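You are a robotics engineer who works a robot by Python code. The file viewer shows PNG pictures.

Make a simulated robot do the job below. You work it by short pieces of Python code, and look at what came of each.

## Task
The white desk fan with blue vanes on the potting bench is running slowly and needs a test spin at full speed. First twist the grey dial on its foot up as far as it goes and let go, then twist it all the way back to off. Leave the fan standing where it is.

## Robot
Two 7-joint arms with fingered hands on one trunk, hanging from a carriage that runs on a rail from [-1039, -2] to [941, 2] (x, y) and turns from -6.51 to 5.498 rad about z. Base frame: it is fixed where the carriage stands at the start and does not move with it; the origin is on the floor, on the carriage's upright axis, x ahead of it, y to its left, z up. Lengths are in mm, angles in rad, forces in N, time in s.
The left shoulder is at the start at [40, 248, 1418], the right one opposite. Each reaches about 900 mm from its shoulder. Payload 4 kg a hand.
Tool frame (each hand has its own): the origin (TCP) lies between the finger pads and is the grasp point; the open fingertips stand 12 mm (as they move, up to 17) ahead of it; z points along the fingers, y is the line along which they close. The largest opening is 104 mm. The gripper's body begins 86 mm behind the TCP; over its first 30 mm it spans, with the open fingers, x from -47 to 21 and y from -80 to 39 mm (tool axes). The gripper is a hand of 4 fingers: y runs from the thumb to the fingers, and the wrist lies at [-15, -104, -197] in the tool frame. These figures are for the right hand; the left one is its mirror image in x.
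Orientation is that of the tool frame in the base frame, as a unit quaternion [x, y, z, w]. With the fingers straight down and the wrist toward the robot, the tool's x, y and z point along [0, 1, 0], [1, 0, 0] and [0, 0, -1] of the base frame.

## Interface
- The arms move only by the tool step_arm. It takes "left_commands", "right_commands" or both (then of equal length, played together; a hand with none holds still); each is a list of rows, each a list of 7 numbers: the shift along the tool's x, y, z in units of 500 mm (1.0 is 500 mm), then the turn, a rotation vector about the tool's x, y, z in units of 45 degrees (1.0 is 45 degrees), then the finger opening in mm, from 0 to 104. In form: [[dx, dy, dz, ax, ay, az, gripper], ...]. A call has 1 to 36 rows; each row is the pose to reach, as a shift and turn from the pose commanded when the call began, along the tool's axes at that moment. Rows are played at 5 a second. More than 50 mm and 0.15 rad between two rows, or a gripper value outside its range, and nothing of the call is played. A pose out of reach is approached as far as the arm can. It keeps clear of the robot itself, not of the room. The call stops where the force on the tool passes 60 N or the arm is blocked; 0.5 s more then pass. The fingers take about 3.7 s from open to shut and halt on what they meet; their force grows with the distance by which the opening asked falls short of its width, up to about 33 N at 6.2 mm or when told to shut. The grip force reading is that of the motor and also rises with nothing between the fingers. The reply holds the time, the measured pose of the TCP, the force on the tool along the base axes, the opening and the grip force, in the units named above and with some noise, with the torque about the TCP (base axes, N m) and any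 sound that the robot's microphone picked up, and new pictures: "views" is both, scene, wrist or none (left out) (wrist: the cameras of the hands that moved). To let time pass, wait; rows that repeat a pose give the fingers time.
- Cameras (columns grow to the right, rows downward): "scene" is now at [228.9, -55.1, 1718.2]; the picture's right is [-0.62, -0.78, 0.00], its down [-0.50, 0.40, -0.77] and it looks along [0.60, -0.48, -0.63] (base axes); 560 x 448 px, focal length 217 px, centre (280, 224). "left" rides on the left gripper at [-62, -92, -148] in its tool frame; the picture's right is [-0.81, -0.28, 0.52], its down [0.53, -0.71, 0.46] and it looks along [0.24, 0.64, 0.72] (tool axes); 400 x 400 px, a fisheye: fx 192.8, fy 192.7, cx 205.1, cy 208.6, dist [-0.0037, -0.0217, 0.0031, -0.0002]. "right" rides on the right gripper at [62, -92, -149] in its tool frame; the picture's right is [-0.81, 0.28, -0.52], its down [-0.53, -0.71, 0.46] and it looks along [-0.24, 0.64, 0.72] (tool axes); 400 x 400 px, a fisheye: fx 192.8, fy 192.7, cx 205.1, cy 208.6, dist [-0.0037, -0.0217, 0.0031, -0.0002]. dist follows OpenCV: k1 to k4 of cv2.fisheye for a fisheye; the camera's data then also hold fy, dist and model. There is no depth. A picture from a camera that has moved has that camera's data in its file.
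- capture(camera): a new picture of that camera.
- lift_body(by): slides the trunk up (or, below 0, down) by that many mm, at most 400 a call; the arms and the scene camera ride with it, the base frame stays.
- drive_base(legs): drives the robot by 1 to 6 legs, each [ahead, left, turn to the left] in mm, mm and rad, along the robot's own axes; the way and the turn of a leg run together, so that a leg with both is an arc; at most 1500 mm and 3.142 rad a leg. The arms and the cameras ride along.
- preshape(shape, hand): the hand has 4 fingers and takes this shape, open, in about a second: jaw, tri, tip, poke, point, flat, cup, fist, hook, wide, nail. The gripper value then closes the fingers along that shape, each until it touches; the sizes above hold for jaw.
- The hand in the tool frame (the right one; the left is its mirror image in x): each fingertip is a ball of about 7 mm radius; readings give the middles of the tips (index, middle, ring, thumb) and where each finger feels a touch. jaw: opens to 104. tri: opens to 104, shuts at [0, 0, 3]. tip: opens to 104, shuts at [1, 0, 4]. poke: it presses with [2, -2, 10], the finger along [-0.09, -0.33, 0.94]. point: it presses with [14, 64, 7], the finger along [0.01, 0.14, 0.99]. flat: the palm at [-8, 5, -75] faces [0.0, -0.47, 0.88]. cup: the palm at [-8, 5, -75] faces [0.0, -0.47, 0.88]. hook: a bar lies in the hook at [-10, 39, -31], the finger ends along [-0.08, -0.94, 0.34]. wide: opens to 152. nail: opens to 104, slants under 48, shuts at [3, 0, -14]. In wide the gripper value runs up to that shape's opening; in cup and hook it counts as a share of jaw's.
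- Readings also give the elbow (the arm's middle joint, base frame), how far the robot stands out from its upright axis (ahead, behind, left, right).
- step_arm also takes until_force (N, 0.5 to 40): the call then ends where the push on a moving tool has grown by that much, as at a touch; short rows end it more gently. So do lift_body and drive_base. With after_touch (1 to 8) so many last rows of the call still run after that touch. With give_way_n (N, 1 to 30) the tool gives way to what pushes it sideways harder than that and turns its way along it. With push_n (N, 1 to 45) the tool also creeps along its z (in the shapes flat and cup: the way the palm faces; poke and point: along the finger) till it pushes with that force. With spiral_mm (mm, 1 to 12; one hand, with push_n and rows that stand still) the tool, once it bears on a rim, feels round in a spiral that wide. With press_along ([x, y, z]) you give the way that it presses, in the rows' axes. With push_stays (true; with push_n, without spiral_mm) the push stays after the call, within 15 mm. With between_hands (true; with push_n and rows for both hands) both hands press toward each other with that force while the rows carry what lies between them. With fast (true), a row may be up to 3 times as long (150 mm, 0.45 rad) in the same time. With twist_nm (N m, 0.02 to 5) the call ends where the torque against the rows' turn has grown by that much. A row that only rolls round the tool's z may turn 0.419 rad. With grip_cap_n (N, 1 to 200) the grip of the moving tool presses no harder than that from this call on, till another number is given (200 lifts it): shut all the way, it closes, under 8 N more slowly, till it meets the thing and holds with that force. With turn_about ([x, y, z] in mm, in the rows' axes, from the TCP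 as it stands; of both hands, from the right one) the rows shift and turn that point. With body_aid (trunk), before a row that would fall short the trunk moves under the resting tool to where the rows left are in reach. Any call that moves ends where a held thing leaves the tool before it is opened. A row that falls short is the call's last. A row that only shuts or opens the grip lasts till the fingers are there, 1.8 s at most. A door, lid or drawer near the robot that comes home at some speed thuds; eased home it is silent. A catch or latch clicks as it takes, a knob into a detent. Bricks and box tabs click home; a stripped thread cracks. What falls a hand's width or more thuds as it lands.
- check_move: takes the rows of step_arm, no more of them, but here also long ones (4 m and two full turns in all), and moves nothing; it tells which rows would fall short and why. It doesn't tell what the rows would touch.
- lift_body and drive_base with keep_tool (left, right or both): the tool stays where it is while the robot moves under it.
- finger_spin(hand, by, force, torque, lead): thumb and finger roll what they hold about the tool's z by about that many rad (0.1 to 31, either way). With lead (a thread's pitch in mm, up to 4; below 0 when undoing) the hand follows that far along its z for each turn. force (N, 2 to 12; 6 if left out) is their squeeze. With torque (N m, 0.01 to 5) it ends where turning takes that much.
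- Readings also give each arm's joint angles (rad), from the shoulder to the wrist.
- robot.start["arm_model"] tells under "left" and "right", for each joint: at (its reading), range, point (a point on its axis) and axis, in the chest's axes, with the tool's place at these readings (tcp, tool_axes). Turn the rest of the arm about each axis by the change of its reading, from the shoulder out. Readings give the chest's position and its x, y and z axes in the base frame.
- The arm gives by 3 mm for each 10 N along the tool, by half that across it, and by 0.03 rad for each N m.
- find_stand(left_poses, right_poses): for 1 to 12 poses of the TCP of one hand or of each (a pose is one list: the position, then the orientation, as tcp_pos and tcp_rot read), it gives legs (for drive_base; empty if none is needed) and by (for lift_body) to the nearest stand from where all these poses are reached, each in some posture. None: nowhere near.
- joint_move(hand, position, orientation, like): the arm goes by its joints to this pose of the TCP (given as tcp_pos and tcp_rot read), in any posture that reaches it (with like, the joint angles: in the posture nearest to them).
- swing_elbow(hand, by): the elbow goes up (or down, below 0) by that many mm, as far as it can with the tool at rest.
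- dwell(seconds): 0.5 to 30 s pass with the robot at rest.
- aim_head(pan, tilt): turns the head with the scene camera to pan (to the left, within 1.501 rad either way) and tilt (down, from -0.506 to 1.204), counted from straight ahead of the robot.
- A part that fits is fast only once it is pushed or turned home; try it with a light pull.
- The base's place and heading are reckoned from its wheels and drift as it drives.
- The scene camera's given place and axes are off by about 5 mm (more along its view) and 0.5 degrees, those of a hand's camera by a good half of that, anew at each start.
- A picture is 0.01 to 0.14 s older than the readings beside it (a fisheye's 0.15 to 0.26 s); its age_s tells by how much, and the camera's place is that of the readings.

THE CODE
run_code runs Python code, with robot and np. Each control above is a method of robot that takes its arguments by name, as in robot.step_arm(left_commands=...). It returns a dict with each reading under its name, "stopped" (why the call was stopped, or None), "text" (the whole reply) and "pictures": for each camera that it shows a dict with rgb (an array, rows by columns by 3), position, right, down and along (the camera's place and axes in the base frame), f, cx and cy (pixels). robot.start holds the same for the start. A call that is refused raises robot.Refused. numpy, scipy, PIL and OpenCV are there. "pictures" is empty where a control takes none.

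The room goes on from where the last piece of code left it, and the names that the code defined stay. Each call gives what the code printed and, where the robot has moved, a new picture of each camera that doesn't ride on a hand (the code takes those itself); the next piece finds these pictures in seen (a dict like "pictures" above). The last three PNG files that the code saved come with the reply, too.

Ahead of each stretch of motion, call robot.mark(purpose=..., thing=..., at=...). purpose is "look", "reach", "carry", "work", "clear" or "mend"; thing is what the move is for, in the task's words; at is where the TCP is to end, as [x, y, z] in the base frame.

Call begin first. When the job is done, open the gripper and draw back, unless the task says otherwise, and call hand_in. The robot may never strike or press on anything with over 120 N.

Request:
begin()

```text
The code runs in /workdir/runs/start0.
clock: 0.0
left_tcp_pos: [543.8, -5.5, 1091.9]
left_tcp_rot: [0.707, 0.707, 0.001, 0.0]
left_ft_force: [0.7, -0.5, -0.8]
left_wrist_torque: [0.0, 0.02, 0.0]
left_gripper_width: 103.4
left_gripper_force: 0.0
left_shape: jaw
left_fingertips: [[-6.6, 58.9, 3.3], [10.7, 59.8, 4.3], [28.4, 60.9, 0.2], [0.3, -59.9, 1.6]]
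left_joint angles: [0.602, 0.143, -0.836, 1.742, 0.063, -1.606, 0.846]
left_elbow: [239.6, 273.3, 1162.2]
right_tcp_pos: [321.7, -388.7, 1083.4]
right_tcp_rot: [0.707, 0.707, 0.0, 0.0]
right_ft_force: [-0.5, 0.1, 0.1]
right_wrist_torque: [0.01, 0.03, -0.01]
right_gripper_width: 103.7
right_gripper_force: 0.0
right_shape: jaw
right_fingertips: [[5.6, 58.0, 2.7], [-11.1, 59.8, 4.1], [-28.3, 58.9, 0.3], [0.0, -58.7, 2.0]]
right_joint angles: [0.262, 2.023, -1.037, 2.501, 0.209, -0.518, 1.614]
right_elbow: [23.3, -551.1, 1535.7]
trunk travel left (down, up): [-620.0, 143.0]
robot x, y, heading: [-1.8, 0.4, -0.004]
stands out: [620.0, 94.0, 340.0, 628.0]
chest position: [-0.3, 0.0, 1417.3]
chest axes: [[1.0, 0.0, 0.0], [0.0, 1.0, 0.0], [0.0, 0.0, 1.0]]
head pan, tilt: [-0.674, 0.686]
at 0 s; pictures: scene
```

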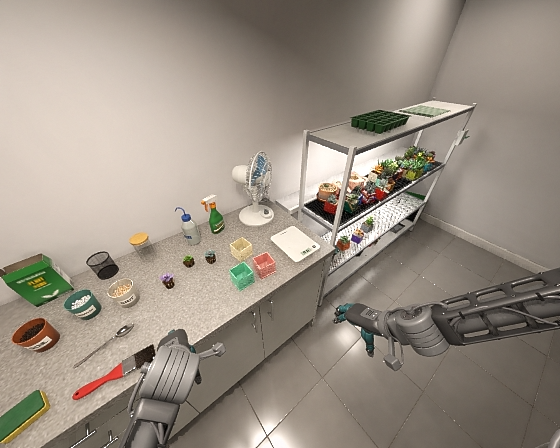

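```python
from PIL import Image
import json
s=robot.start
print({k:v for k,v in s.items() if k not in('pictures','text')})
p=robot.capture(camera='scene')['pictures']['scene']
print({k:v for k,v in p.items() if k!='rgb'})
def crop(p,box,name,z=8):
    im=Image.fromarray(p['rgb']).crop(box); im=im.resize((im.width*z,im.height*z),Image.BICUBIC); im.save(name)
crop(p,(210,140,330,260),'a.png')
crop(p,(0,0,560,448),'b.png',2)
def ray(p,u,v):
    d=np.array(p['along'])+np.array(p['right'])*(u-p['cx'])/p['f']+np.array(p['down'])*(v-p['cy'])/p['f']
    return np.array(p['position']),d/np.linalg.norm(d)
def atz(p,u,v,z):
    o,d=ray(p,u,v); return o+d*(z-o[2])/d[2]
for z in (800,900): print(atz(p,256,215,z),atz(p,333,249,z),atz(p,150,385,z))
p0=p
```

```text
{'stopped': None, 'clock': 0.0, 'left_tcp_pos': [543.8, -5.5, 1091.9], 'left_tcp_rot': [0.707, 0.707, 0.001, 0.0], 'left_ft_force': [0.7, -0.5, -0.8], 'left_wrist_torque': [0.0, 0.02, 0.0], 'left_gripper_width': 103.4, 'left_gripper_force': 0.0, 'left_shape': 'jaw', 'left_fingertips': [[-6.6, 58.9, 3.3], [10.7, 59.8, 4.3], [28.4, 60.9, 0.2], [0.3, -59.9, 1.6]], 'left_joint angles': [0.602, 0.143, -0.836, 1.742, 0.063, -1.606, 0.846], 'left_elbow': [239.6, 273.3, 1162.2], 'right_tcp_pos': [321.7, -388.7, 1083.4], 'right_tcp_rot': [0.707, 0.707, 0.0, 0.0], 'right_ft_force': [-0.5, 0.1, 0.1], 'right_wrist_torque': [0.01, 0.03, -0.01], 'right_gripper_width': 103.7, 'right_gripper_force': 0.0, 'right_shape': 'jaw', 'right_fingertips': [[5.6, 58.0, 2.7], [-11.1, 59.8, 4.1], [-28.3, 58.9, 0.3], [0.0, -58.7, 2.0]], 'right_joint angles': [0.262, 2.023, -1.037, 2.501, 0.209, -0.518, 1.614], 'right_elbow': [23.3, -551.1, 1535.7], 'trunk travel left (down, up)': [-620.0, 143.0], 'robot x, y, heading': [-1.8, 0.4, -0.004], 'stands out':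 [620.0, 94.0, 340.0, 628.0], 'chest position': [-0.3, 0.0, 1417.3], 'chest axes': [[1.0, 0.0, 0.0], [0.0, 1.0, 0.0], [0.0, 0.0, 1.0]], 'head pan, tilt': [-0.674, 0.686], 'arm_model': {'left': {'at': [0.60284, 0.14294, -0.83636, 1.74114, 0.0637, -1.60605, 0.84596], 'range': [[-1.15192, 2.96706], [-0.40143, 2.56563], [-2.56563, 2.56563], [0.03491, 2.51327], [-2.86234, 2.86234], [-2.00713, 2.00713], [-3.00197, 3.00197]], 'point': [[40.0, 176.5, 0.0], [40.0, 248.3, 0.0], [94.6, 262.1, -79.3], [240.9, 271.9, -255.5], [318.3, 188.3, -230.7], [439.7, 9.4, -128.7], [472.8, 9.4, -172.6]], 'axis': [[0.0, -1.0, 0.0], [0.8238, 0.0, 0.5669], [-0.5612, -0.1425, 0.8153], [-0.5572, -0.6633, -0.4995], [-0.508, 0.7482, -0.4268], [-0.5979, -0.663, -0.4505], [-0.6018, 0.0, 0.7987]], 'slides': [False, False, False, False, False, False, False], 'tcp': [544.1, -5.6, -325.9], 'tool_axes': [[0.0, 1.0, 0.0], [1.0, 0.0, 0.0], [0.0, 0.0, -1.0]]}, 'right': {'at': [0.2625, 2.02353, -1.03673, 2.50018, 0.20874, -0.51836, 1.61443], 'range': [[-1.15192, 2.96706], [-0.40143, 2.56563], [-2.56563, 2.56563], [0.03491, 2.51327], [-2.86234, 2.86234], [-2.00713, 2.00713], [-3.00197, 3.00197]], 'point': [[40.0, -176.5, 0.0], [40.0, -248.3, 0.0], [29.0, -335.8, 41.1], [24.5, -551.6, 118.2], [96.3, -521.8, 31.3], [217.0, -403.4, -137.7], [250.1, -403.4, -181.6]], 'axis': [[0.0, -1.0, 0.0], [-0.9658, 0.0, -0.2594], [-0.1135, -0.8992, 0.4225], [0.7126, 0.2227, 0.6653], [0.5052, 0.4952, -0.7068], [0.798, 0.0438, 0.6011], [0.6016, 0.0003, -0.7988]], 'slides': [False, False, False, False, False, False, False], 'tcp': [321.4, -388.3, -334.9], 'tool_axes': [[-0.0003, 1.0, 0.0001], [1.0, 0.0003, -0.0002], [-0.0002, 0.0001, -1.0]]}}}
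{'position': array([ 228.9,  -55.1, 1718.2]), 'right': array([-0.6241, -0.7813,  0.    ]), 'down': array([-0.4951,  0.3955, -0.7736]), 'along': array([ 0.6045, -0.4828, -0.6337]), 'f': 216.8, 'cx': 280.0, 'cy': 224.0, 'age_s': 0.049}
[1288.36819951 -685.04603121  800.        ] [ 730.40309661 -853.00060835  800.        ] [693.29188181 157.23660869 800.        ]
[1172.98285868 -616.43940616  900.        ] [ 675.78502902 -766.10226285  900.        ] [642.71554966 134.11129735 900.        ]
at 2 s; pictures: a.png, b.png
```

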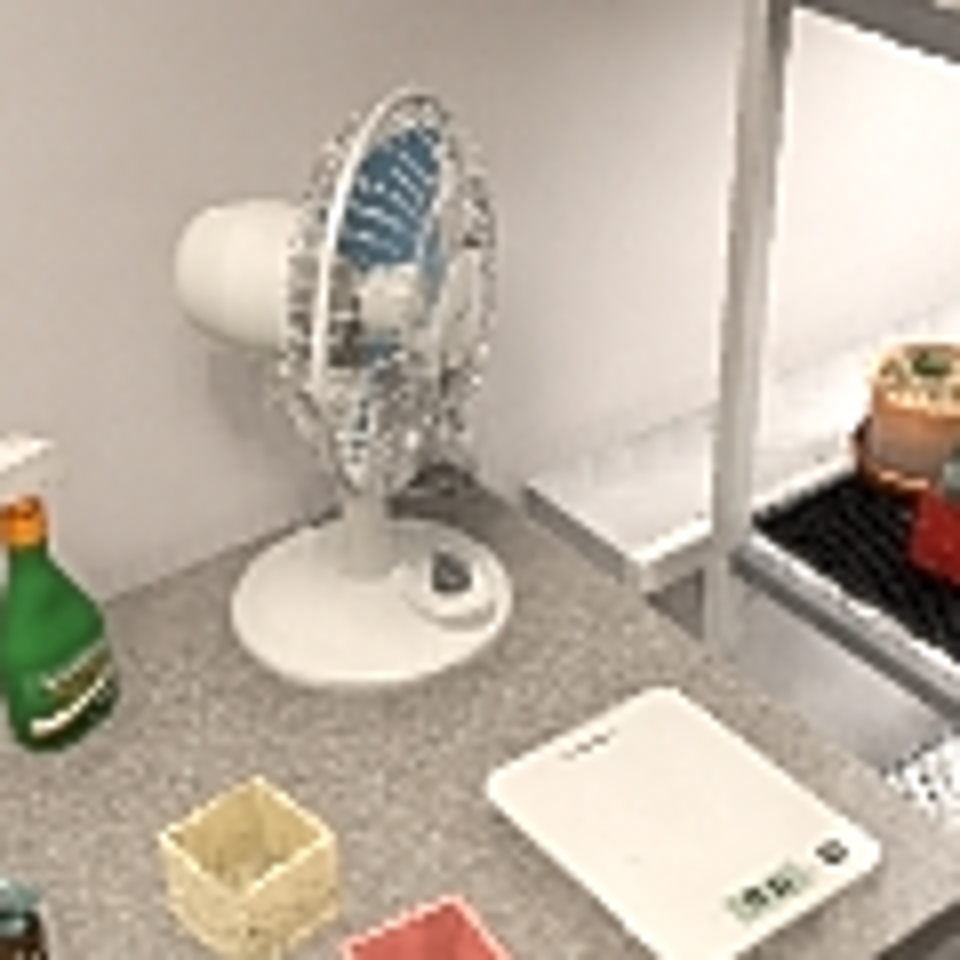

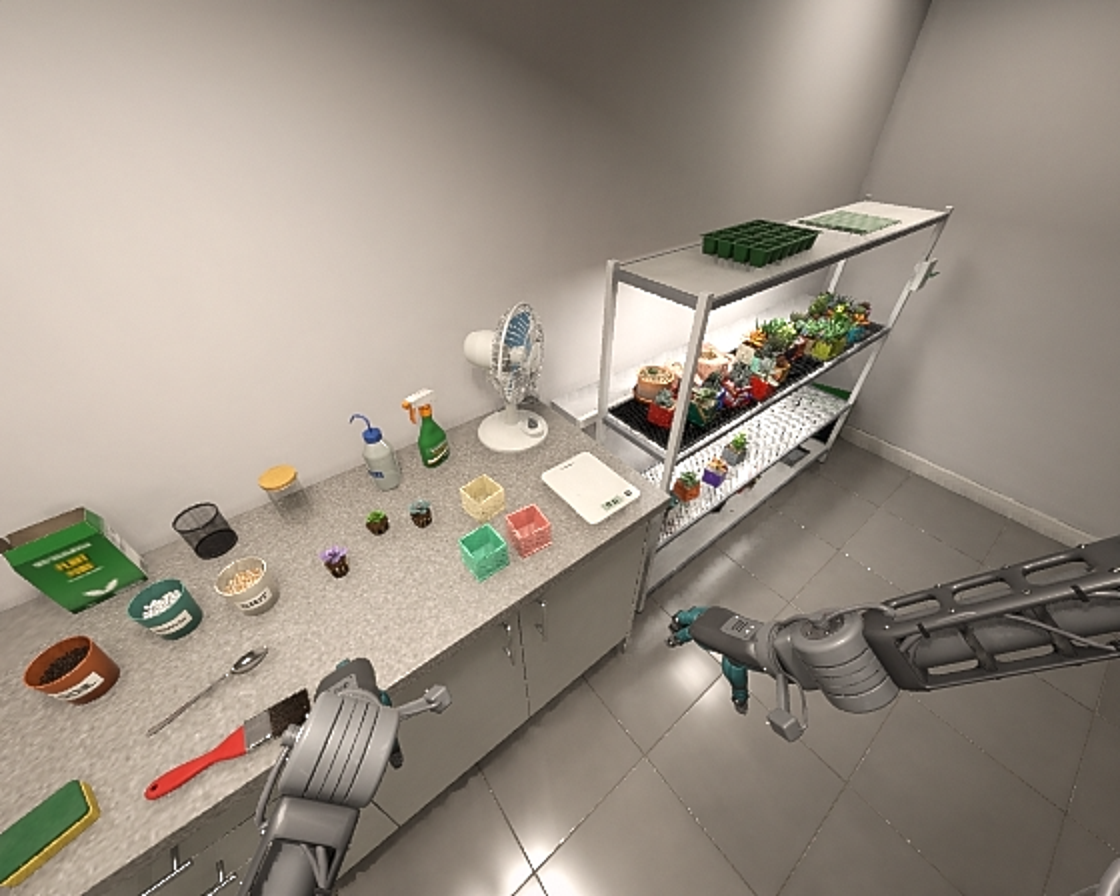

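```python
L0=robot.capture(camera='left')['pictures']['left']; R0=robot.capture(camera='right')['pictures']['right']
for q in (L0,R0): print({k:v for k,v in q.items() if k!='rgb'})
crop(L0,(0,0,400,400),'a.png',2);crop(R0,(0,0,400,400),'b.png',2)
crop(p0,(220,200,380,360),'c.png',6)
print(atz(p0,312,324,0),atz(p0,320,305,0))
```

```text
{'position': array([ 451.6,  -66.8, 1240.5]), 'right': array([-0.2749, -0.8101, -0.518 ]), 'down': array([-0.7139,  0.5328, -0.4545]), 'along': array([ 0.6441,  0.2448, -0.7247]), 'f': 192.8, 'cx': 205.1, 'cy': 208.6, 'fy': 192.7, 'dist': array([-0.0037, -0.0217,  0.0031, -0.0002]), 'model': 'fisheye', 'age_s': 0.181}
{'position': array([ 229.3, -326.8, 1232.3]), 'right': array([ 0.275 , -0.8105,  0.5172]), 'down': array([-0.7137, -0.5325, -0.4551]), 'along': array([ 0.6443, -0.2441, -0.7249]), 'f': 192.8, 'cx': 205.1, 'cy': 208.6, 'fy': 192.7, 'dist': array([-0.0037, -0.0217,  0.0031, -0.0002]), 'model': 'fisheye', 'age_s': 0.169}
[ 721.5613546  -776.17794639    0.        ] [ 795.67185838 -947.38477853    0.        ]
at 4 s; pictures: a.png, b.png, c.png
```

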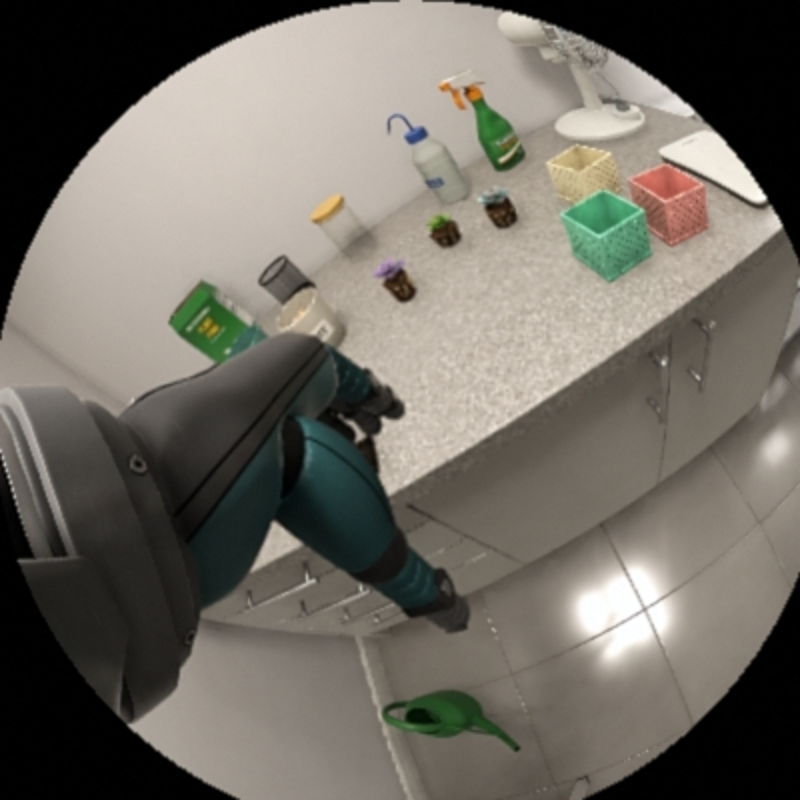

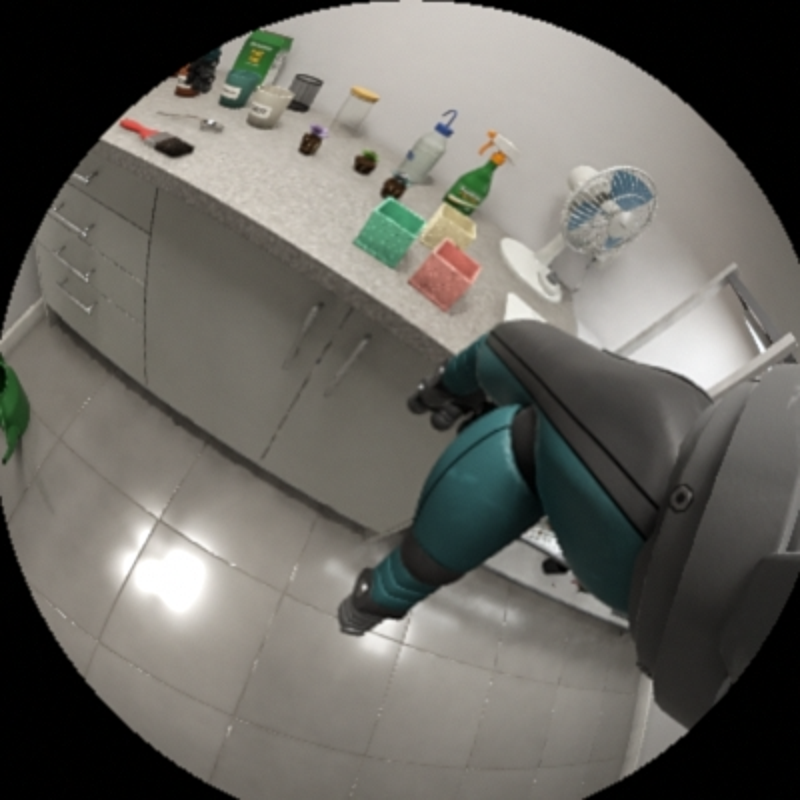

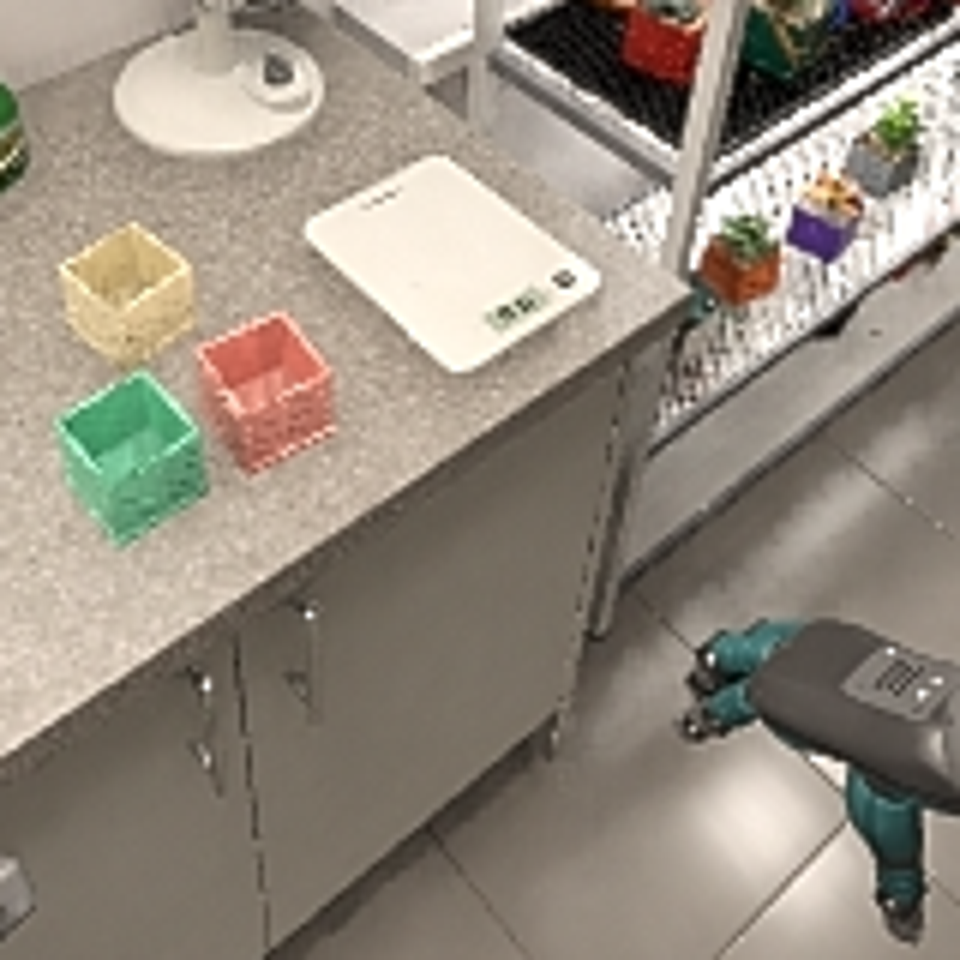

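```python
import cv2
from scipy.spatial.transform import Rotation as Rot, Slerp
np.set_printoptions(precision=3,suppress=True,linewidth=150)
def ray(p,u,v):
    if p.get('model')=='fisheye':
        x=(u-p['cx'])/p['f']; y=(v-p['cy'])/p['fy']; rd=np.hypot(x,y); k=p['dist']; th=rd
        for i in range(30): th=rd/(1+k[0]*th**2+k[1]*th**4+k[2]*th**6+k[3]*th**8)
        c=np.array([np.sin(th)*x/max(rd,1e-9),np.sin(th)*y/max(rd,1e-9),np.cos(th)])
    else: c=np.array([(u-p['cx'])/p['f'],(v-p['cy'])/p['f'],1])
    d=np.array([p['right'],p['down'],p['along']]).T@c
    return np.array(p['position']),d/np.linalg.norm(d)
def proj(p,X):
    c=np.array([p['right'],p['down'],p['along']])@(np.array(X)-p['position'])
    if p.get('model')=='fisheye':
        r=np.hypot(c[0],c[1]); th=np.arctan2(r,c[2]); k=p['dist']; rd=th*(1+k[0]*th**2+k[1]*th**4+k[2]*th**6+k[3]*th**8)
        return np.array([p['cx']+p['f']*rd*c[0]/r,p['cy']+p['fy']*rd*c[1]/r])
    return np.array([p['cx']+p['f']*c[0]/c[2],p['cy']+p['f']*c[1]/c[2]])
def tri(*obs):
    A=np.zeros((3,3));b=np.zeros(3);rs=[]
    for p,u,v in obs:
        o,d=ray(p,u,v);M=np.eye(3)-np.outer(d,d);A+=M;b+=M@o;rs.append((o,M))
    X=np.linalg.solve(A,b);return X,[round(float(np.linalg.norm(M@(X-o))),1) for o,M in rs]
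crop(L0,(240,0,340,100),'a.png',9);crop(R0,(240,70,340,170),'b.png',9)
print('dial',tri((p0,266,211),(L0,310.5,52),(R0,276.5,139.5)))
print('green basket foot',tri((p0,240,290.5),(L0,306,139.5),(R0,196.5,133.5)))
print('red basket foot',tri((p0,261.5,278.5),(L0,335,122),(R0,222.5,155.5)))
print('motor back',tri((p0,232,173),(L0,249,12),(R0,285,86)))
```

```text
dial (array([1110.645, -641.899,  950.208]), [8.4, 2.8, 5.8])
green basket foot (array([ 805.362, -290.903,  859.203]), [23.6, 10.6, 33.9])
red basket foot (array([ 799.94 , -410.691,  854.61 ]), [25.0, 7.9, 32.1])
motor back (array([1232.142, -514.482, 1184.425]), [12.6, 8.6, 19.0])
at 4 s; pictures: a.png, b.png
```

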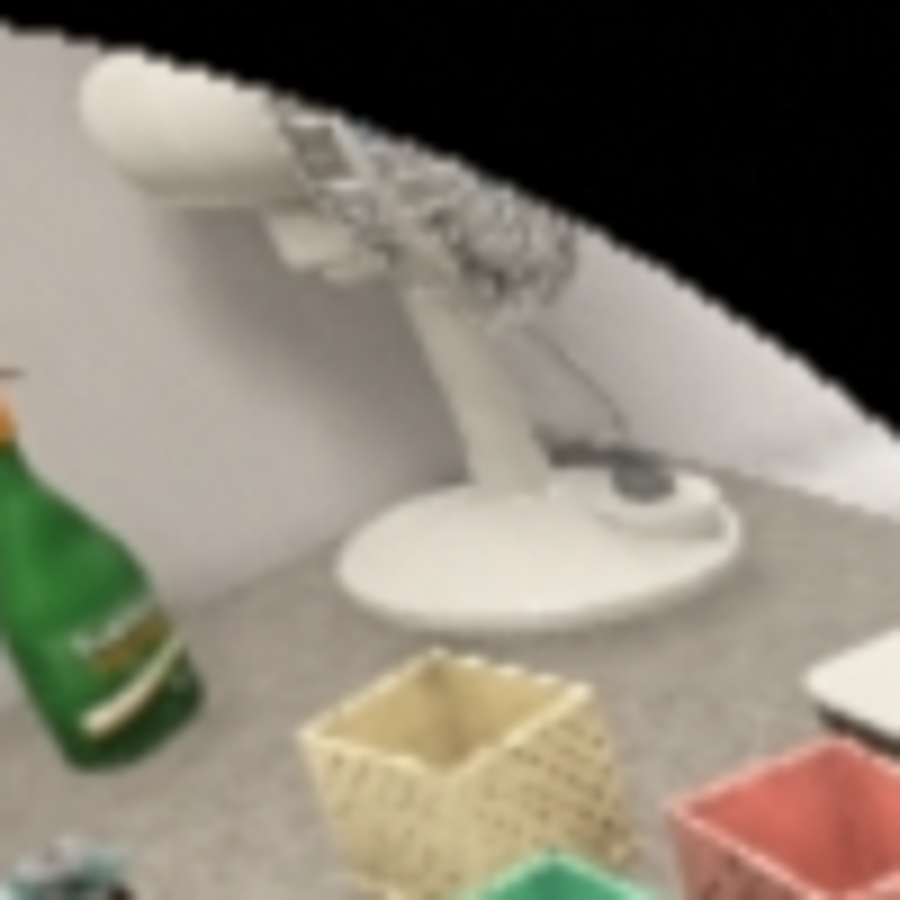

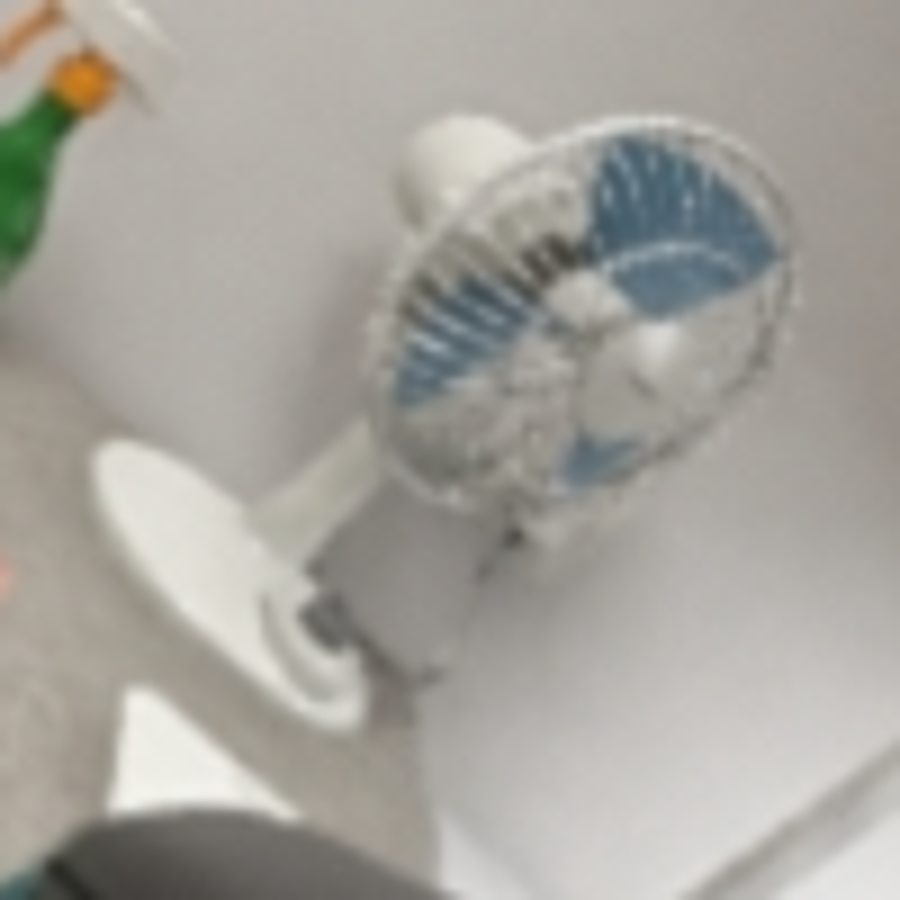

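```python
from scipy.optimize import least_squares
def px(pts,o,z): return [(o[0]+a/z-0.5,o[1]+b/z-0.5) for a,b in pts]
def circ(c,n,r,N=360):
    n=np.array(n,float);n/=np.linalg.norm(n);a=np.cross(n,[0.3,0.1,1] if abs(n[2])<.9 else [1,0,0]);a/=np.linalg.norm(a);b=np.cross(n,a)
    t=np.linspace(0,2*np.pi,N);return np.array(c)+r*(np.outer(np.cos(t),a)+np.outer(np.sin(t),b))
def dseg(P,q):
    a=P[:-1];d=P[1:]-a;t=np.clip(((q-a)*d).sum(1)/np.maximum((d*d).sum(1),1e-12),0,1);return np.linalg.norm(a+d*t[:,None]-q,axis=1).min()
def cres(C,obs):
    out=[]
    for p,pts in obs:
        P=np.array([proj(p,X) for X in C]); out+=[dseg(P,np.array(q)) for q in pts]
    return out
rim=[(p0,px([(410,90),(370,130),(335,210),(320,300),(320,390),(340,460),(450,115)],(210,140),8)),
     (R0,px([(640,120),(540,155),(450,220),(385,310),(372,400),(400,470),(450,497),(700,430),(775,330),(797,250),(770,165),(700,125)],(240,70),9))]
nv=lambda a,e:[np.cos(a)*np.cos(e),np.sin(a)*np.cos(e),np.sin(e)]
f=least_squares(lambda x:cres(circ(x[:3],nv(x[3],x[4]),x[5],90),rim),[1130,-620,1180,-2.4,0,130],x_scale=[10,10,10,.1,.1,10]);print(f.x,np.round(f.fun,1))
foot=[(p0,px([(232,605),(260,555),(310,527),(440,530),(495,565),(513,600),(480,650),(400,680),(330,683),(260,655)],(210,140),8)),
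(L0,px([(335,570),(380,520),(440,495),(700,485),(742,525),(700,575),(600,615),(480,628),(380,610)],(240,0),9)),
(R0,px([(92,465),(120,440),(190,475),(130,560),(220,655),(340,730),(368,700)],(240,70),9))]
f=least_squares(lambda x:cres(circ(x[:3],[0,0,1],x[3],90),foot),[1160,-600,910,100]);print(f.x,np.round(f.fun,1))
print(tri((p0,*px([(451,573)],(210,140),8)[0]),(L0,*px([(642,478)],(240,0),9)[0]),(R0,*px([(325,620)],(240,70),9)[0])))
for nm,uv in dict(corner=(334,248),scale1=(271,238),scale2=(292,226),scale3=(320,246),scale4=(296,262),backc=(270,198)).items(): print(nm,atz(p0,*uv,900))
print('post foot',atz(p0,319.5,306,0))
print('posts',tri((p0,306,131),(R0,367,133)),tri((p0,353,147),(R0,395,168)))
```

```text
[1108.135 -611.954 1179.717   -2.494   -0.02   135.32 ] [1.  0.1 0.4 0.2 0.3 1.8 2.2 0.2 0.1 0.5 0.8 0.1 0.  0.4 0.  0.9 1.2 0.9 0.3]
[1165.886 -603.142  913.102  109.6  ] [1.6 0.3 0.3 0.2 0.4 1.2 0.3 0.8 1.  1.9 0.1 0.  0.1 0.2 0.5 0.2 0.9 1.  0.2 1.1 1.5 0.4 0.7 0.  0.9 1.1]
(array([1103.606, -634.774,  953.121]), [10.7, 3.9, 8.1])
corner [ 677.325 -775.803  900.   ]
scale1 [ 945.11  -563.533  900.   ]
scale2 [ 950.77 -722.08  900.  ]
scale3 [ 733.365 -729.255  900.   ]
scale4 [ 730.546 -556.19   900.   ]
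backc [1276.617 -802.613  900.   ]
post foot [ 791.922 -937.221    0.   ]
posts (array([1114.261, -933.354, 1355.958]), [9.5, 9.5]) (array([ 802.206, -929.937, 1357.926]), [9.6, 9.6])
at 4 s; pictures: none, as the robot has not moved
```

```python
for z in (700,800,900,1000,1100):
    print(z,[ (proj(L0,[x,0,z]).round(),proj(R0,[x,0,z]).round(),proj(p0,[x,0,z]).round()) for x in (0,100)])
AM=robot.start['arm_model']
def fk(q,h='right'):
    m=AM[h];R=np.eye(3);t=np.zeros(3);pts=[]
    for i in range(7):
        pnt=np.array(m['point'][i]);pts.append(R@pnt+t)
        Ri=Rot.from_rotvec(np.array(m['axis'][i])*(q[i]-m['at'][i])).as_matrix()
        t=t+R@(pnt-Ri@pnt);R=R@Ri
    return R@np.array(m['tcp'])+t,R@np.array(m['tool_axes']).T,np.array(pts)
def ik(P,R,q0,stand,h='right',w=.02):
    Rb=Rot.from_euler('z',stand[1]).as_matrix();Pl=Rb.T@(np.array(P)-[stand[0],0,stand[2]]);Rl=Rb.T@R
    lo,hi=np.array(AM[h]['range']).T
    def r(q):
        a,b,_=fk(q,h);return np.r_[(a-Pl)/100,Rot.from_matrix(b@Rl.T).as_rotvec()*2,w*(q-q0)]
    f=least_squares(r,np.clip(q0,lo+.06,hi-.06),bounds=(lo+.05,hi-.05));a,b,pts=fk(f.x,h)
    return f.x,np.linalg.norm(f.fun[:6])*100,pts@Rb.T+[stand[0],0,stand[2]]
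Rdown=np.array([[0,1,0],[1,0,0],[0,0,-1.]]).T
def ori(head,roll,pitch=0):
    # head: heading of tool y (deg); roll>0: fingers point to the left of it (handshake); pitch>0: fingers point ahead
    return Rot.from_euler('z',head,degrees=True).as_matrix()@Rot.from_euler('y',-pitch,degrees=True).as_matrix()@Rot.from_euler('x',roll,degrees=True).as_matrix()@Rdown
print(ori(0,45))
D=np.array([1106,-638,952.])
q0=np.array(robot.start['right_joint angles'])
for st in [(550,-.5,1417),(650,-.5,1417),(720,-.5,1417),(650,-.75,1417),(720,-.75,1417),(650,-.5,1320)]:
    print(st);q=q0
    for hd in (-70,-40,-10,20):
        q,e,pts=ik(D,ori(hd,45),q,st);print('  ',hd,q.round(2),round(e,1),pts[3].round(),pts[5].round())
poses=[list(D)+list(Rot.from_matrix(ori(hd,45)).as_quat()) for hd in (-70,-40,-10,20)]
print(robot.find_stand(right_poses=poses)['text'])
```

```text
700 [(array([331., 426.]), array([-20., 295.]), array([325., 641.])), (array([327., 409.]), array([-11., 269.]), array([295., 574.]))]
800 [(array([329., 441.]), array([-36., 290.]), array([332., 664.])), (array([326., 425.]), array([-26., 259.]), array([297., 585.]))]
900 [(array([325., 458.]), array([-54., 282.]), array([341., 695.])), (array([322., 444.]), array([-44., 245.]), array([300., 600.]))]
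1000 [(array([317., 476.]), array([-73., 268.]), array([355., 740.])), (array([314., 467.]), array([-65., 224.]), array([303., 621.]))]
1100 [(array([302., 493.]), array([-91., 246.]), array([375., 810.])), (array([298., 490.]), array([-83., 192.]), array([308., 650.]))]
[[ 0.     1.     0.   ]
 [ 0.707  0.     0.707]
 [ 0.707  0.    -0.707]]
(550, -0.5, 1417)
   -70 [ 0.94  0.35 -1.14  0.45  0.9  -0.16  1.29] 0.6 [ 656. -437. 1243.] [ 929. -591. 1081.]
   -40 [ 0.98  0.26 -0.45  0.18  1.66 -0.56 -0.45] 37.9 [ 677. -432. 1263.] [ 907. -643. 1097.]
   -10 [ 1.02  0.29 -0.51  0.18  1.67 -0.83 -0.73] 91.5 [ 677. -442. 1276.] [ 905. -664. 1124.]
   20 [ 1.08  0.29 -0.6   0.18  1.6  -1.05 -0.99] 144.7 [ 684. -444. 1291.] [ 920. -668. 1155.]
(650, -0.5, 1417)
   -70 [ 0.65  0.73 -0.97  1.1   0.35 -0.32  1.81] 0.1 [ 621. -491. 1221.] [ 929. -591. 1081.]
   -40 [ 1.04  0.61 -1.67  0.54 -0.09  0.54  2.45] 0.1 [ 701. -495. 1271.] [ 929. -686. 1081.]
   -10 [ 1.08  0.45 -1.68  0.18 -0.23  0.98  2.25] 48.9 [ 747. -464. 1269.] [ 942. -710. 1108.]
   20 [ 1.15  0.43 -1.74  0.18 -0.39  1.18  2.03] 101.6 [ 759. -464. 1285.] [ 969. -709. 1143.]
(720, -0.5, 1417)
   -70 [ 0.45  0.9  -0.86  1.33  0.25 -0.32  1.93] 0.0 [ 621. -502. 1228.] [ 929. -591. 1081.]
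   -40 [ 0.94  0.89 -1.54  0.92 -0.17  0.42  2.43] 0.1 [ 686. -530. 1283.] [ 929. -686. 1081.]
   -10 [ 1.03  0.53 -1.6   0.18 -0.27  1.13  2.2 ] 24.2 [ 792. -478. 1263.] [ 962. -739. 1096.]
   20 [ 1.11  0.49 -1.67  0.18 -0.45  1.32  1.98] 75.2 [ 810. -477. 1280.] [ 997. -736. 1132.]
(650, -0.75, 1417)
   -70 [ 0.94  0.32 -1.27  0.66  0.83 -0.19  1.35] 0.3 [ 650. -441. 1236.] [ 929. -591. 1081.]
   -40 [ 0.99  0.12 -0.52  0.18  1.65 -0.65 -0.52] 30.2 [ 703. -421. 1262.] [ 913. -650. 1095.]
   -10 [ 1.04  0.14 -0.61  0.18  1.67 -0.9  -0.77] 85.1 [ 704. -429. 1276.] [ 914. -668. 1123.]
   20 [ 1.1   0.13 -0.7   0.18  1.6  -1.12 -1.03] 137.9 [ 713. -430. 1291.] [ 934. -670. 1155.]
(720, -0.75, 1417)
   -70 [ 0.79  0.58 -1.17  1.04  0.54 -0.26  1.6 ] 0.1 [ 632. -466. 1223.] [ 929. -591. 1081.]
   -40 [ 1.08  0.27 -1.85  0.22 -0.01  0.72  2.41] 1.1 [ 743. -442. 1258.] [ 929. -684. 1081.]
   -10 [ 1.13  0.26 -1.86  0.18 -0.17  0.98  2.23] 57.5 [ 752. -444. 1271.] [ 938. -699. 1113.]
   20 [ 1.19  0.23 -1.9   0.18 -0.34  1.18  2.  ] 109.5 [ 765. -444. 1287.] [ 966. -698. 1147.]
(650, -0.5, 1320)
   -70 [ 0.72  0.89 -0.97  1.38  0.5  -0.51  1.77] 0.0 [ 593. -522. 1163.] [ 929. -591. 1081.]
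   -40 [ 0.66  0.64 -0.45  0.98  1.5  -0.77  0.09] 0.1 [ 641. -487. 1125.] [ 930. -686. 1081.]
   -10 [ 1.1   0.42 -0.42  0.18  1.59 -1.23 -0.7 ] 22.7 [ 754. -479. 1210.] [ 959. -741. 1091.]
   20 [ 1.17  0.4  -0.53  0.18  1.54 -1.43 -0.96] 78.9 [ 766. -476. 1225.] [ 983. -734. 1121.]
legs: [[823.1, 1.6, 0.0]]
by: -300.0
at 6 s; pictures: scene
```

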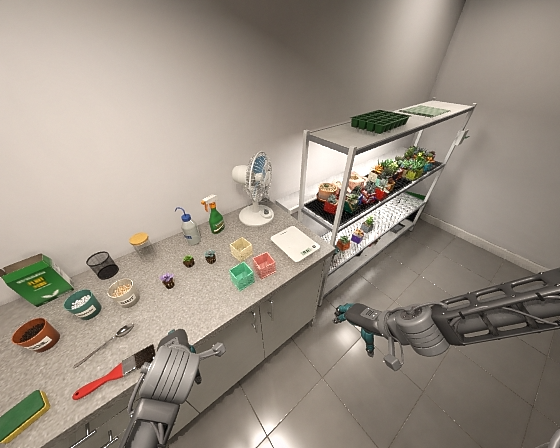

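```python
for nm,uv in dict(spray=(217,228),wash=(193,240),jar=(145,252),mesh=(107,270),box=(55,295),green=(243,283),red=(265,270),yellow=(242,254),pot=(127,300)).items(): print(nm,atz(p0,*uv,900).round())
print('spray top',tri((p0,209,197),(L0,229,37),(R0,252,70)))
print('wash top',tri((p0,178,207),(L0,198,57),(R0,226,55)))
ims=[robot.capture(camera='right')['pictures']['right']['rgb'][70:170,240:340] for i in range(4)]
Image.fromarray(np.hstack(ims)).resize((1600,400),Image.BICUBIC).save('a.png')
robot.mark(purpose='look',thing='white desk fan and the way to it',at=[321.7,-388.7,1083.4])
r=robot.aim_head(pan=-1.0,tilt=1.08);p1=r['pictures']['scene'];print(r['text'])
print({k:v for k,v in p1.items() if k!='rgb'})
crop(p1,(0,0,560,448),'b.png',2)
```

```text
spray [1210. -369.  900.]
wash [1198. -221.  900.]
jar [1265.    6.  900.]
mesh [1252.  175.  900.]
box [1234.  367.  900.]
green [ 787. -289.  900.]
red [ 785. -409.  900.]
yellow [ 942. -377.  900.]
pot [1017.  132.  900.]
spray top (array([1165.051, -342.491, 1133.543]), [11.7, 3.0, 10.4])
wash top (array([1198.288, -202.05 , 1117.103]), [8.5, 6.1, 9.8])
clock: 10.2
left_tcp_pos: [543.8, -5.5, 1091.9]
left_tcp_rot: [0.707, 0.707, 0.001, 0.0]
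left_ft_force: [0.1, -0.2, 0.3]
left_wrist_torque: [0.02, 0.0, 0.02]
left_gripper_width: 103.4
left_gripper_force: 0.0
left_shape: jaw
left_fingertips: [[-6.6, 58.9, 3.3], [10.7, 59.8, 4.3], [28.4, 60.9, 0.2], [0.3, -59.9, 1.6]]
left_joint angles: [0.602, 0.143, -0.836, 1.742, 0.063, -1.606, 0.846]
left_elbow: [239.6, 273.3, 1162.2]
right_tcp_pos: [321.7, -388.7, 1083.4]
right_tcp_rot: [0.707, 0.707, 0.0, 0.0]
right_ft_force: [0.4, -0.5, -0.1]
right_wrist_torque: [0.0, 0.03, 0.01]
right_gripper_width: 103.7
right_gripper_force: 0.1
right_shape: jaw
right_fingertips: [[5.6, 58.0, 2.7], [-11.1, 59.8, 4.1], [-28.3, 58.9, 0.3], [0.0, -58.7, 2.0]]
right_joint angles: [0.262, 2.023, -1.037, 2.501, 0.209, -0.518, 1.614]
right_elbow: [23.3, -551.1, 1535.7]
trunk travel left (down, up): [-620.0, 143.0]
robot x, y, heading: [-1.8, 0.4, -0.004]
stands out: [620.0, 94.0, 340.0, 628.0]
chest position: [-0.3, 0.0, 1417.3]
chest axes: [[1.0, 0.0, 0.0], [0.0, 1.0, 0.0], [0.0, 0.0, 1.0]]
head pan, tilt: [-1.0, 1.08]
{'position': array([ 195.7,  -55.6, 1687.4]), 'right': array([-0.841, -0.54 ,  0.   ]), 'down': array([-0.477,  0.742, -0.471]), 'along': array([ 0.255, -0.396, -0.882]), 'f': 216.8, 'cx': 280.0, 'cy': 224.0, 'age_s': 0.046}
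at 10 s; pictures: scene, a.png, b.png
```

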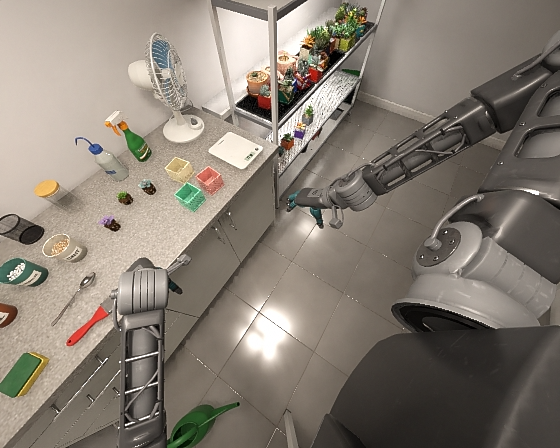

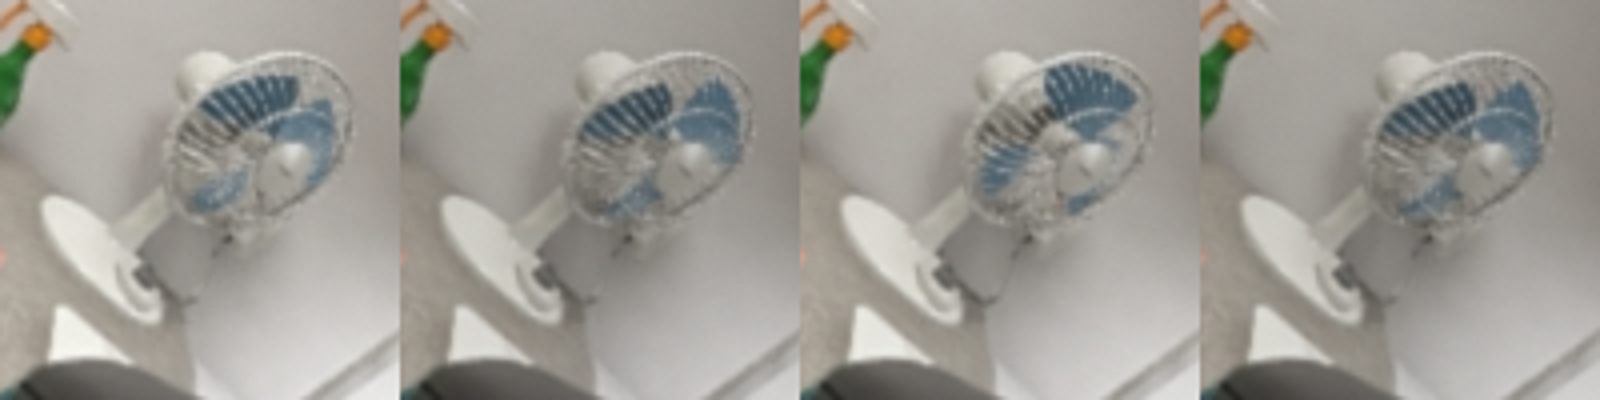

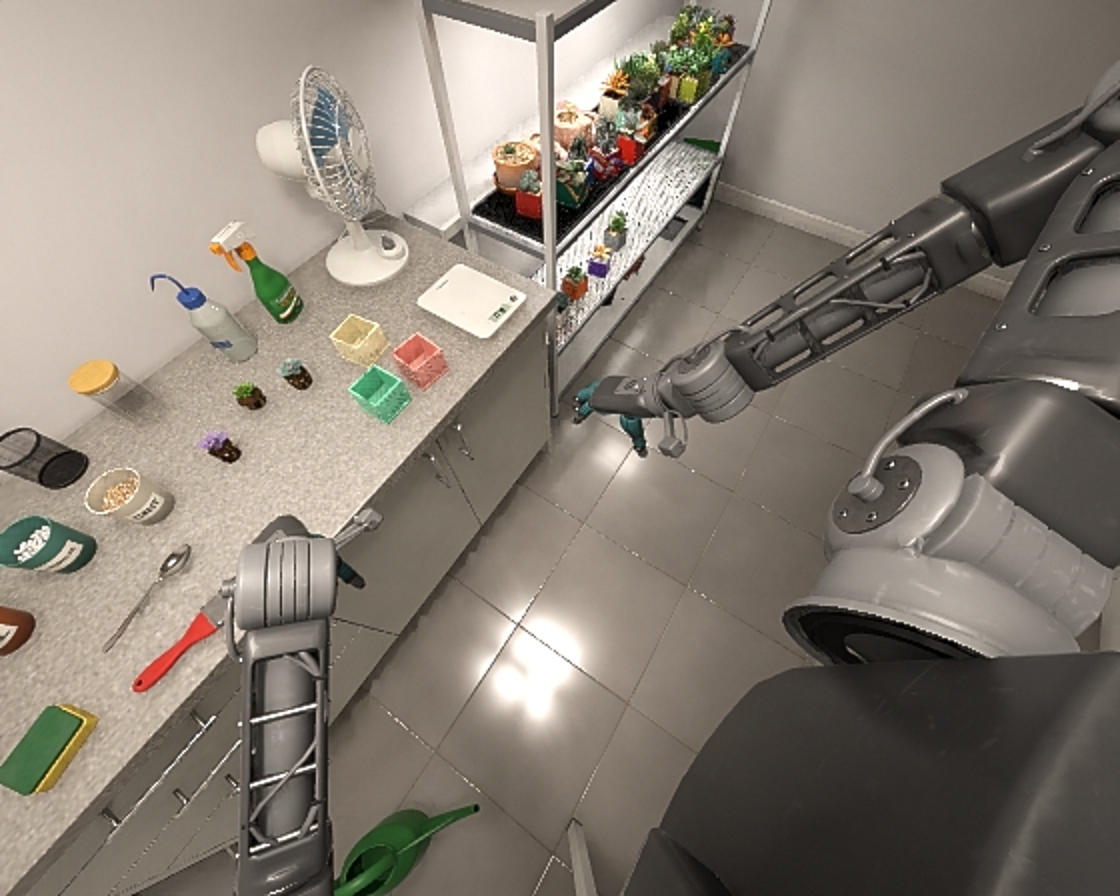

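```python
print(tri((p1,287,410),(L0,290,389)))
crop(p1,(120,20,240,160),'a.png',7)
crop(L0,(230,340,330,400),'b.png',8)
for st in [(760,-.3,1417),(840,-.3,1417),(900,-.3,1417),(800,-.3,1340),(860,-.45,1340),(920,-.6,1340)]:
    print(st);q=np.array([.5,1.1,-1,1.5,0,-.4,1.9])
    for hd in (-100,-70,-40,-10,20):
        q,e,pts=ik(D,ori(hd,45),q,st);print('  ',hd,q.round(2),round(e,1),pts[3].round(),pts[5].round())
```

```text
(array([-38.612, 248.98 ,   0.155]), [12.4, 12.4])
(760, -0.3, 1417)
   -100 [ 0.13  1.15 -0.79  1.7  -0.16 -0.98  2.87] 0.0 [ 680. -536. 1270.] [ 976. -509. 1081.]
   -70 [ 0.05  1.28 -0.75  1.57 -0.43 -0.34  2.91] 0.0 [ 661. -549. 1306.] [ 929. -591. 1081.]
   -40 [ 0.1   1.17 -0.6   1.23 -0.46  0.4   2.53] 0.0 [ 676. -540. 1278.] [ 930. -686. 1081.]
   -10 [ 0.61  0.91 -0.8   0.55 -0.73  1.17  2.27] 0.2 [ 789. -522. 1251.] [ 977. -767. 1081.]
   20 [ 0.91  0.73 -0.99  0.18 -0.95  1.52  1.94] 40.0 [ 871. -501. 1271.] [1030. -773. 1112.]
(840, -0.3, 1417)
   -100 [-0.4   1.22 -0.37  1.84 -0.27 -0.94  2.95] 0.1 [ 696. -531. 1294.] [ 976. -509. 1081.]
   -70 [-0.69  1.21 -0.03  1.69 -0.61 -0.27  2.95] 0.1 [ 669. -525. 1309.] [ 929. -591. 1081.]
   -40 [-0.44  1.1  -0.01  1.36 -0.64  0.48  2.56] 0.1 [ 686. -515. 1271.] [ 930. -686. 1081.]
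   -10 [ 0.15  1.   -0.29  0.85 -0.89  1.18  2.32] 0.1 [ 780. -522. 1240.] [ 977. -768. 1081.]
   20 [ 0.78  0.78 -0.62  0.19 -1.24  1.67  1.87] 18.2 [ 921. -512. 1263.] [1048. -795. 1096.]
(900, -0.3, 1417)
   -100 [-0.7   0.58  0.28  1.92 -0.28 -0.68  2.24] 0.0 [ 667. -383. 1195.] [ 976. -509. 1081.]
   -70 [-0.91  0.95  0.3   1.74 -0.18 -0.11  2.29] 0.0 [ 666. -470. 1282.] [ 929. -591. 1081.]
   -40 [-0.76  1.18  0.13  1.41 -0.26  0.49  2.25] 0.0 [ 718. -518. 1308.] [ 930. -686. 1081.]
   -10 [-0.1   1.12 -0.26  0.96 -0.67  1.15  2.22] 0.1 [ 794. -529. 1266.] [ 977. -768. 1081.]
   20 [ 0.7   0.85 -0.67  0.19 -1.14  1.74  1.81] 5.1 [ 955. -519. 1257.] [1057. -809. 1085.]
(800, -0.3, 1340)
   -100 [-0.08  1.44 -0.61  1.98 -0.03 -1.03  2.95] 0.2 [ 690. -560. 1280.] [ 977. -509. 1081.]
   -70 [ 1.79  1.66 -2.52  1.84 -0.33 -0.37  2.95] 2.2 [ 665. -558. 1314.] [ 930. -591. 1084.]
   -40 [ 1.68  1.54 -2.43  1.51  0.36  0.35  2.03] 0.2 [ 699. -567. 1320.] [ 930. -686. 1081.]
   -10 [ 1.53  1.23 -2.46  1.04  0.26  0.99  2.01] 0.1 [ 795. -572. 1312.] [ 977. -768. 1081.]
   20 [ 1.14  0.79 -2.39  0.19  0.3   1.7   1.88] 6.6 [ 904. -518. 1219.] [1054. -808. 1086.]
(860, -0.45, 1340)
   -100 [ 0.28  1.42 -0.98  2.   -0.07 -0.99  2.9 ] 0.0 [ 683. -543. 1275.] [ 976. -509. 1081.]
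   -70 [-0.31  1.53 -0.41  1.84 -0.39 -0.32  2.95] 0.6 [ 665. -541. 1308.] [ 930. -591. 1081.]
   -40 [-0.13  1.37 -0.39  1.51 -0.52  0.42  2.66] 0.0 [ 667. -533. 1261.] [ 930. -686. 1081.]
   -10 [ 0.4   1.11 -0.59  1.05 -0.84  1.15  2.48] 0.1 [ 743. -533. 1202.] [ 977. -768. 1081.]
   20 [ 1.01  0.7  -0.88  0.19 -1.16  1.78  1.97] 4.7 [ 915. -515. 1217.] [1056. -810. 1084.]
(920, -0.6, 1340)
   -100 [ 0.26  1.36 -0.93  2.01 -0.1  -0.92  2.78] 0.0 [ 671. -509. 1257.] [ 976. -509. 1081.]
   -70 [ 0.24  1.48 -0.91  1.83 -0.29 -0.23  2.74] 0.0 [ 658. -510. 1291.] [ 929. -591. 1081.]
   -40 [ 0.4   1.36 -0.92  1.49 -0.48  0.47  2.6 ] 0.0 [ 680. -515. 1262.] [ 930. -686. 1081.]
   -10 [ 0.71  1.09 -1.01  1.01 -0.7   1.16  2.4 ] 0.1 [ 761. -526. 1219.] [ 977. -768. 1081.]
   20 [ 1.08  0.62 -1.21  0.19 -0.94  1.78  1.93] 6.1 [ 928. -507. 1218.] [1055. -808. 1086.]
at 10 s; pictures: a.png, b.png
```

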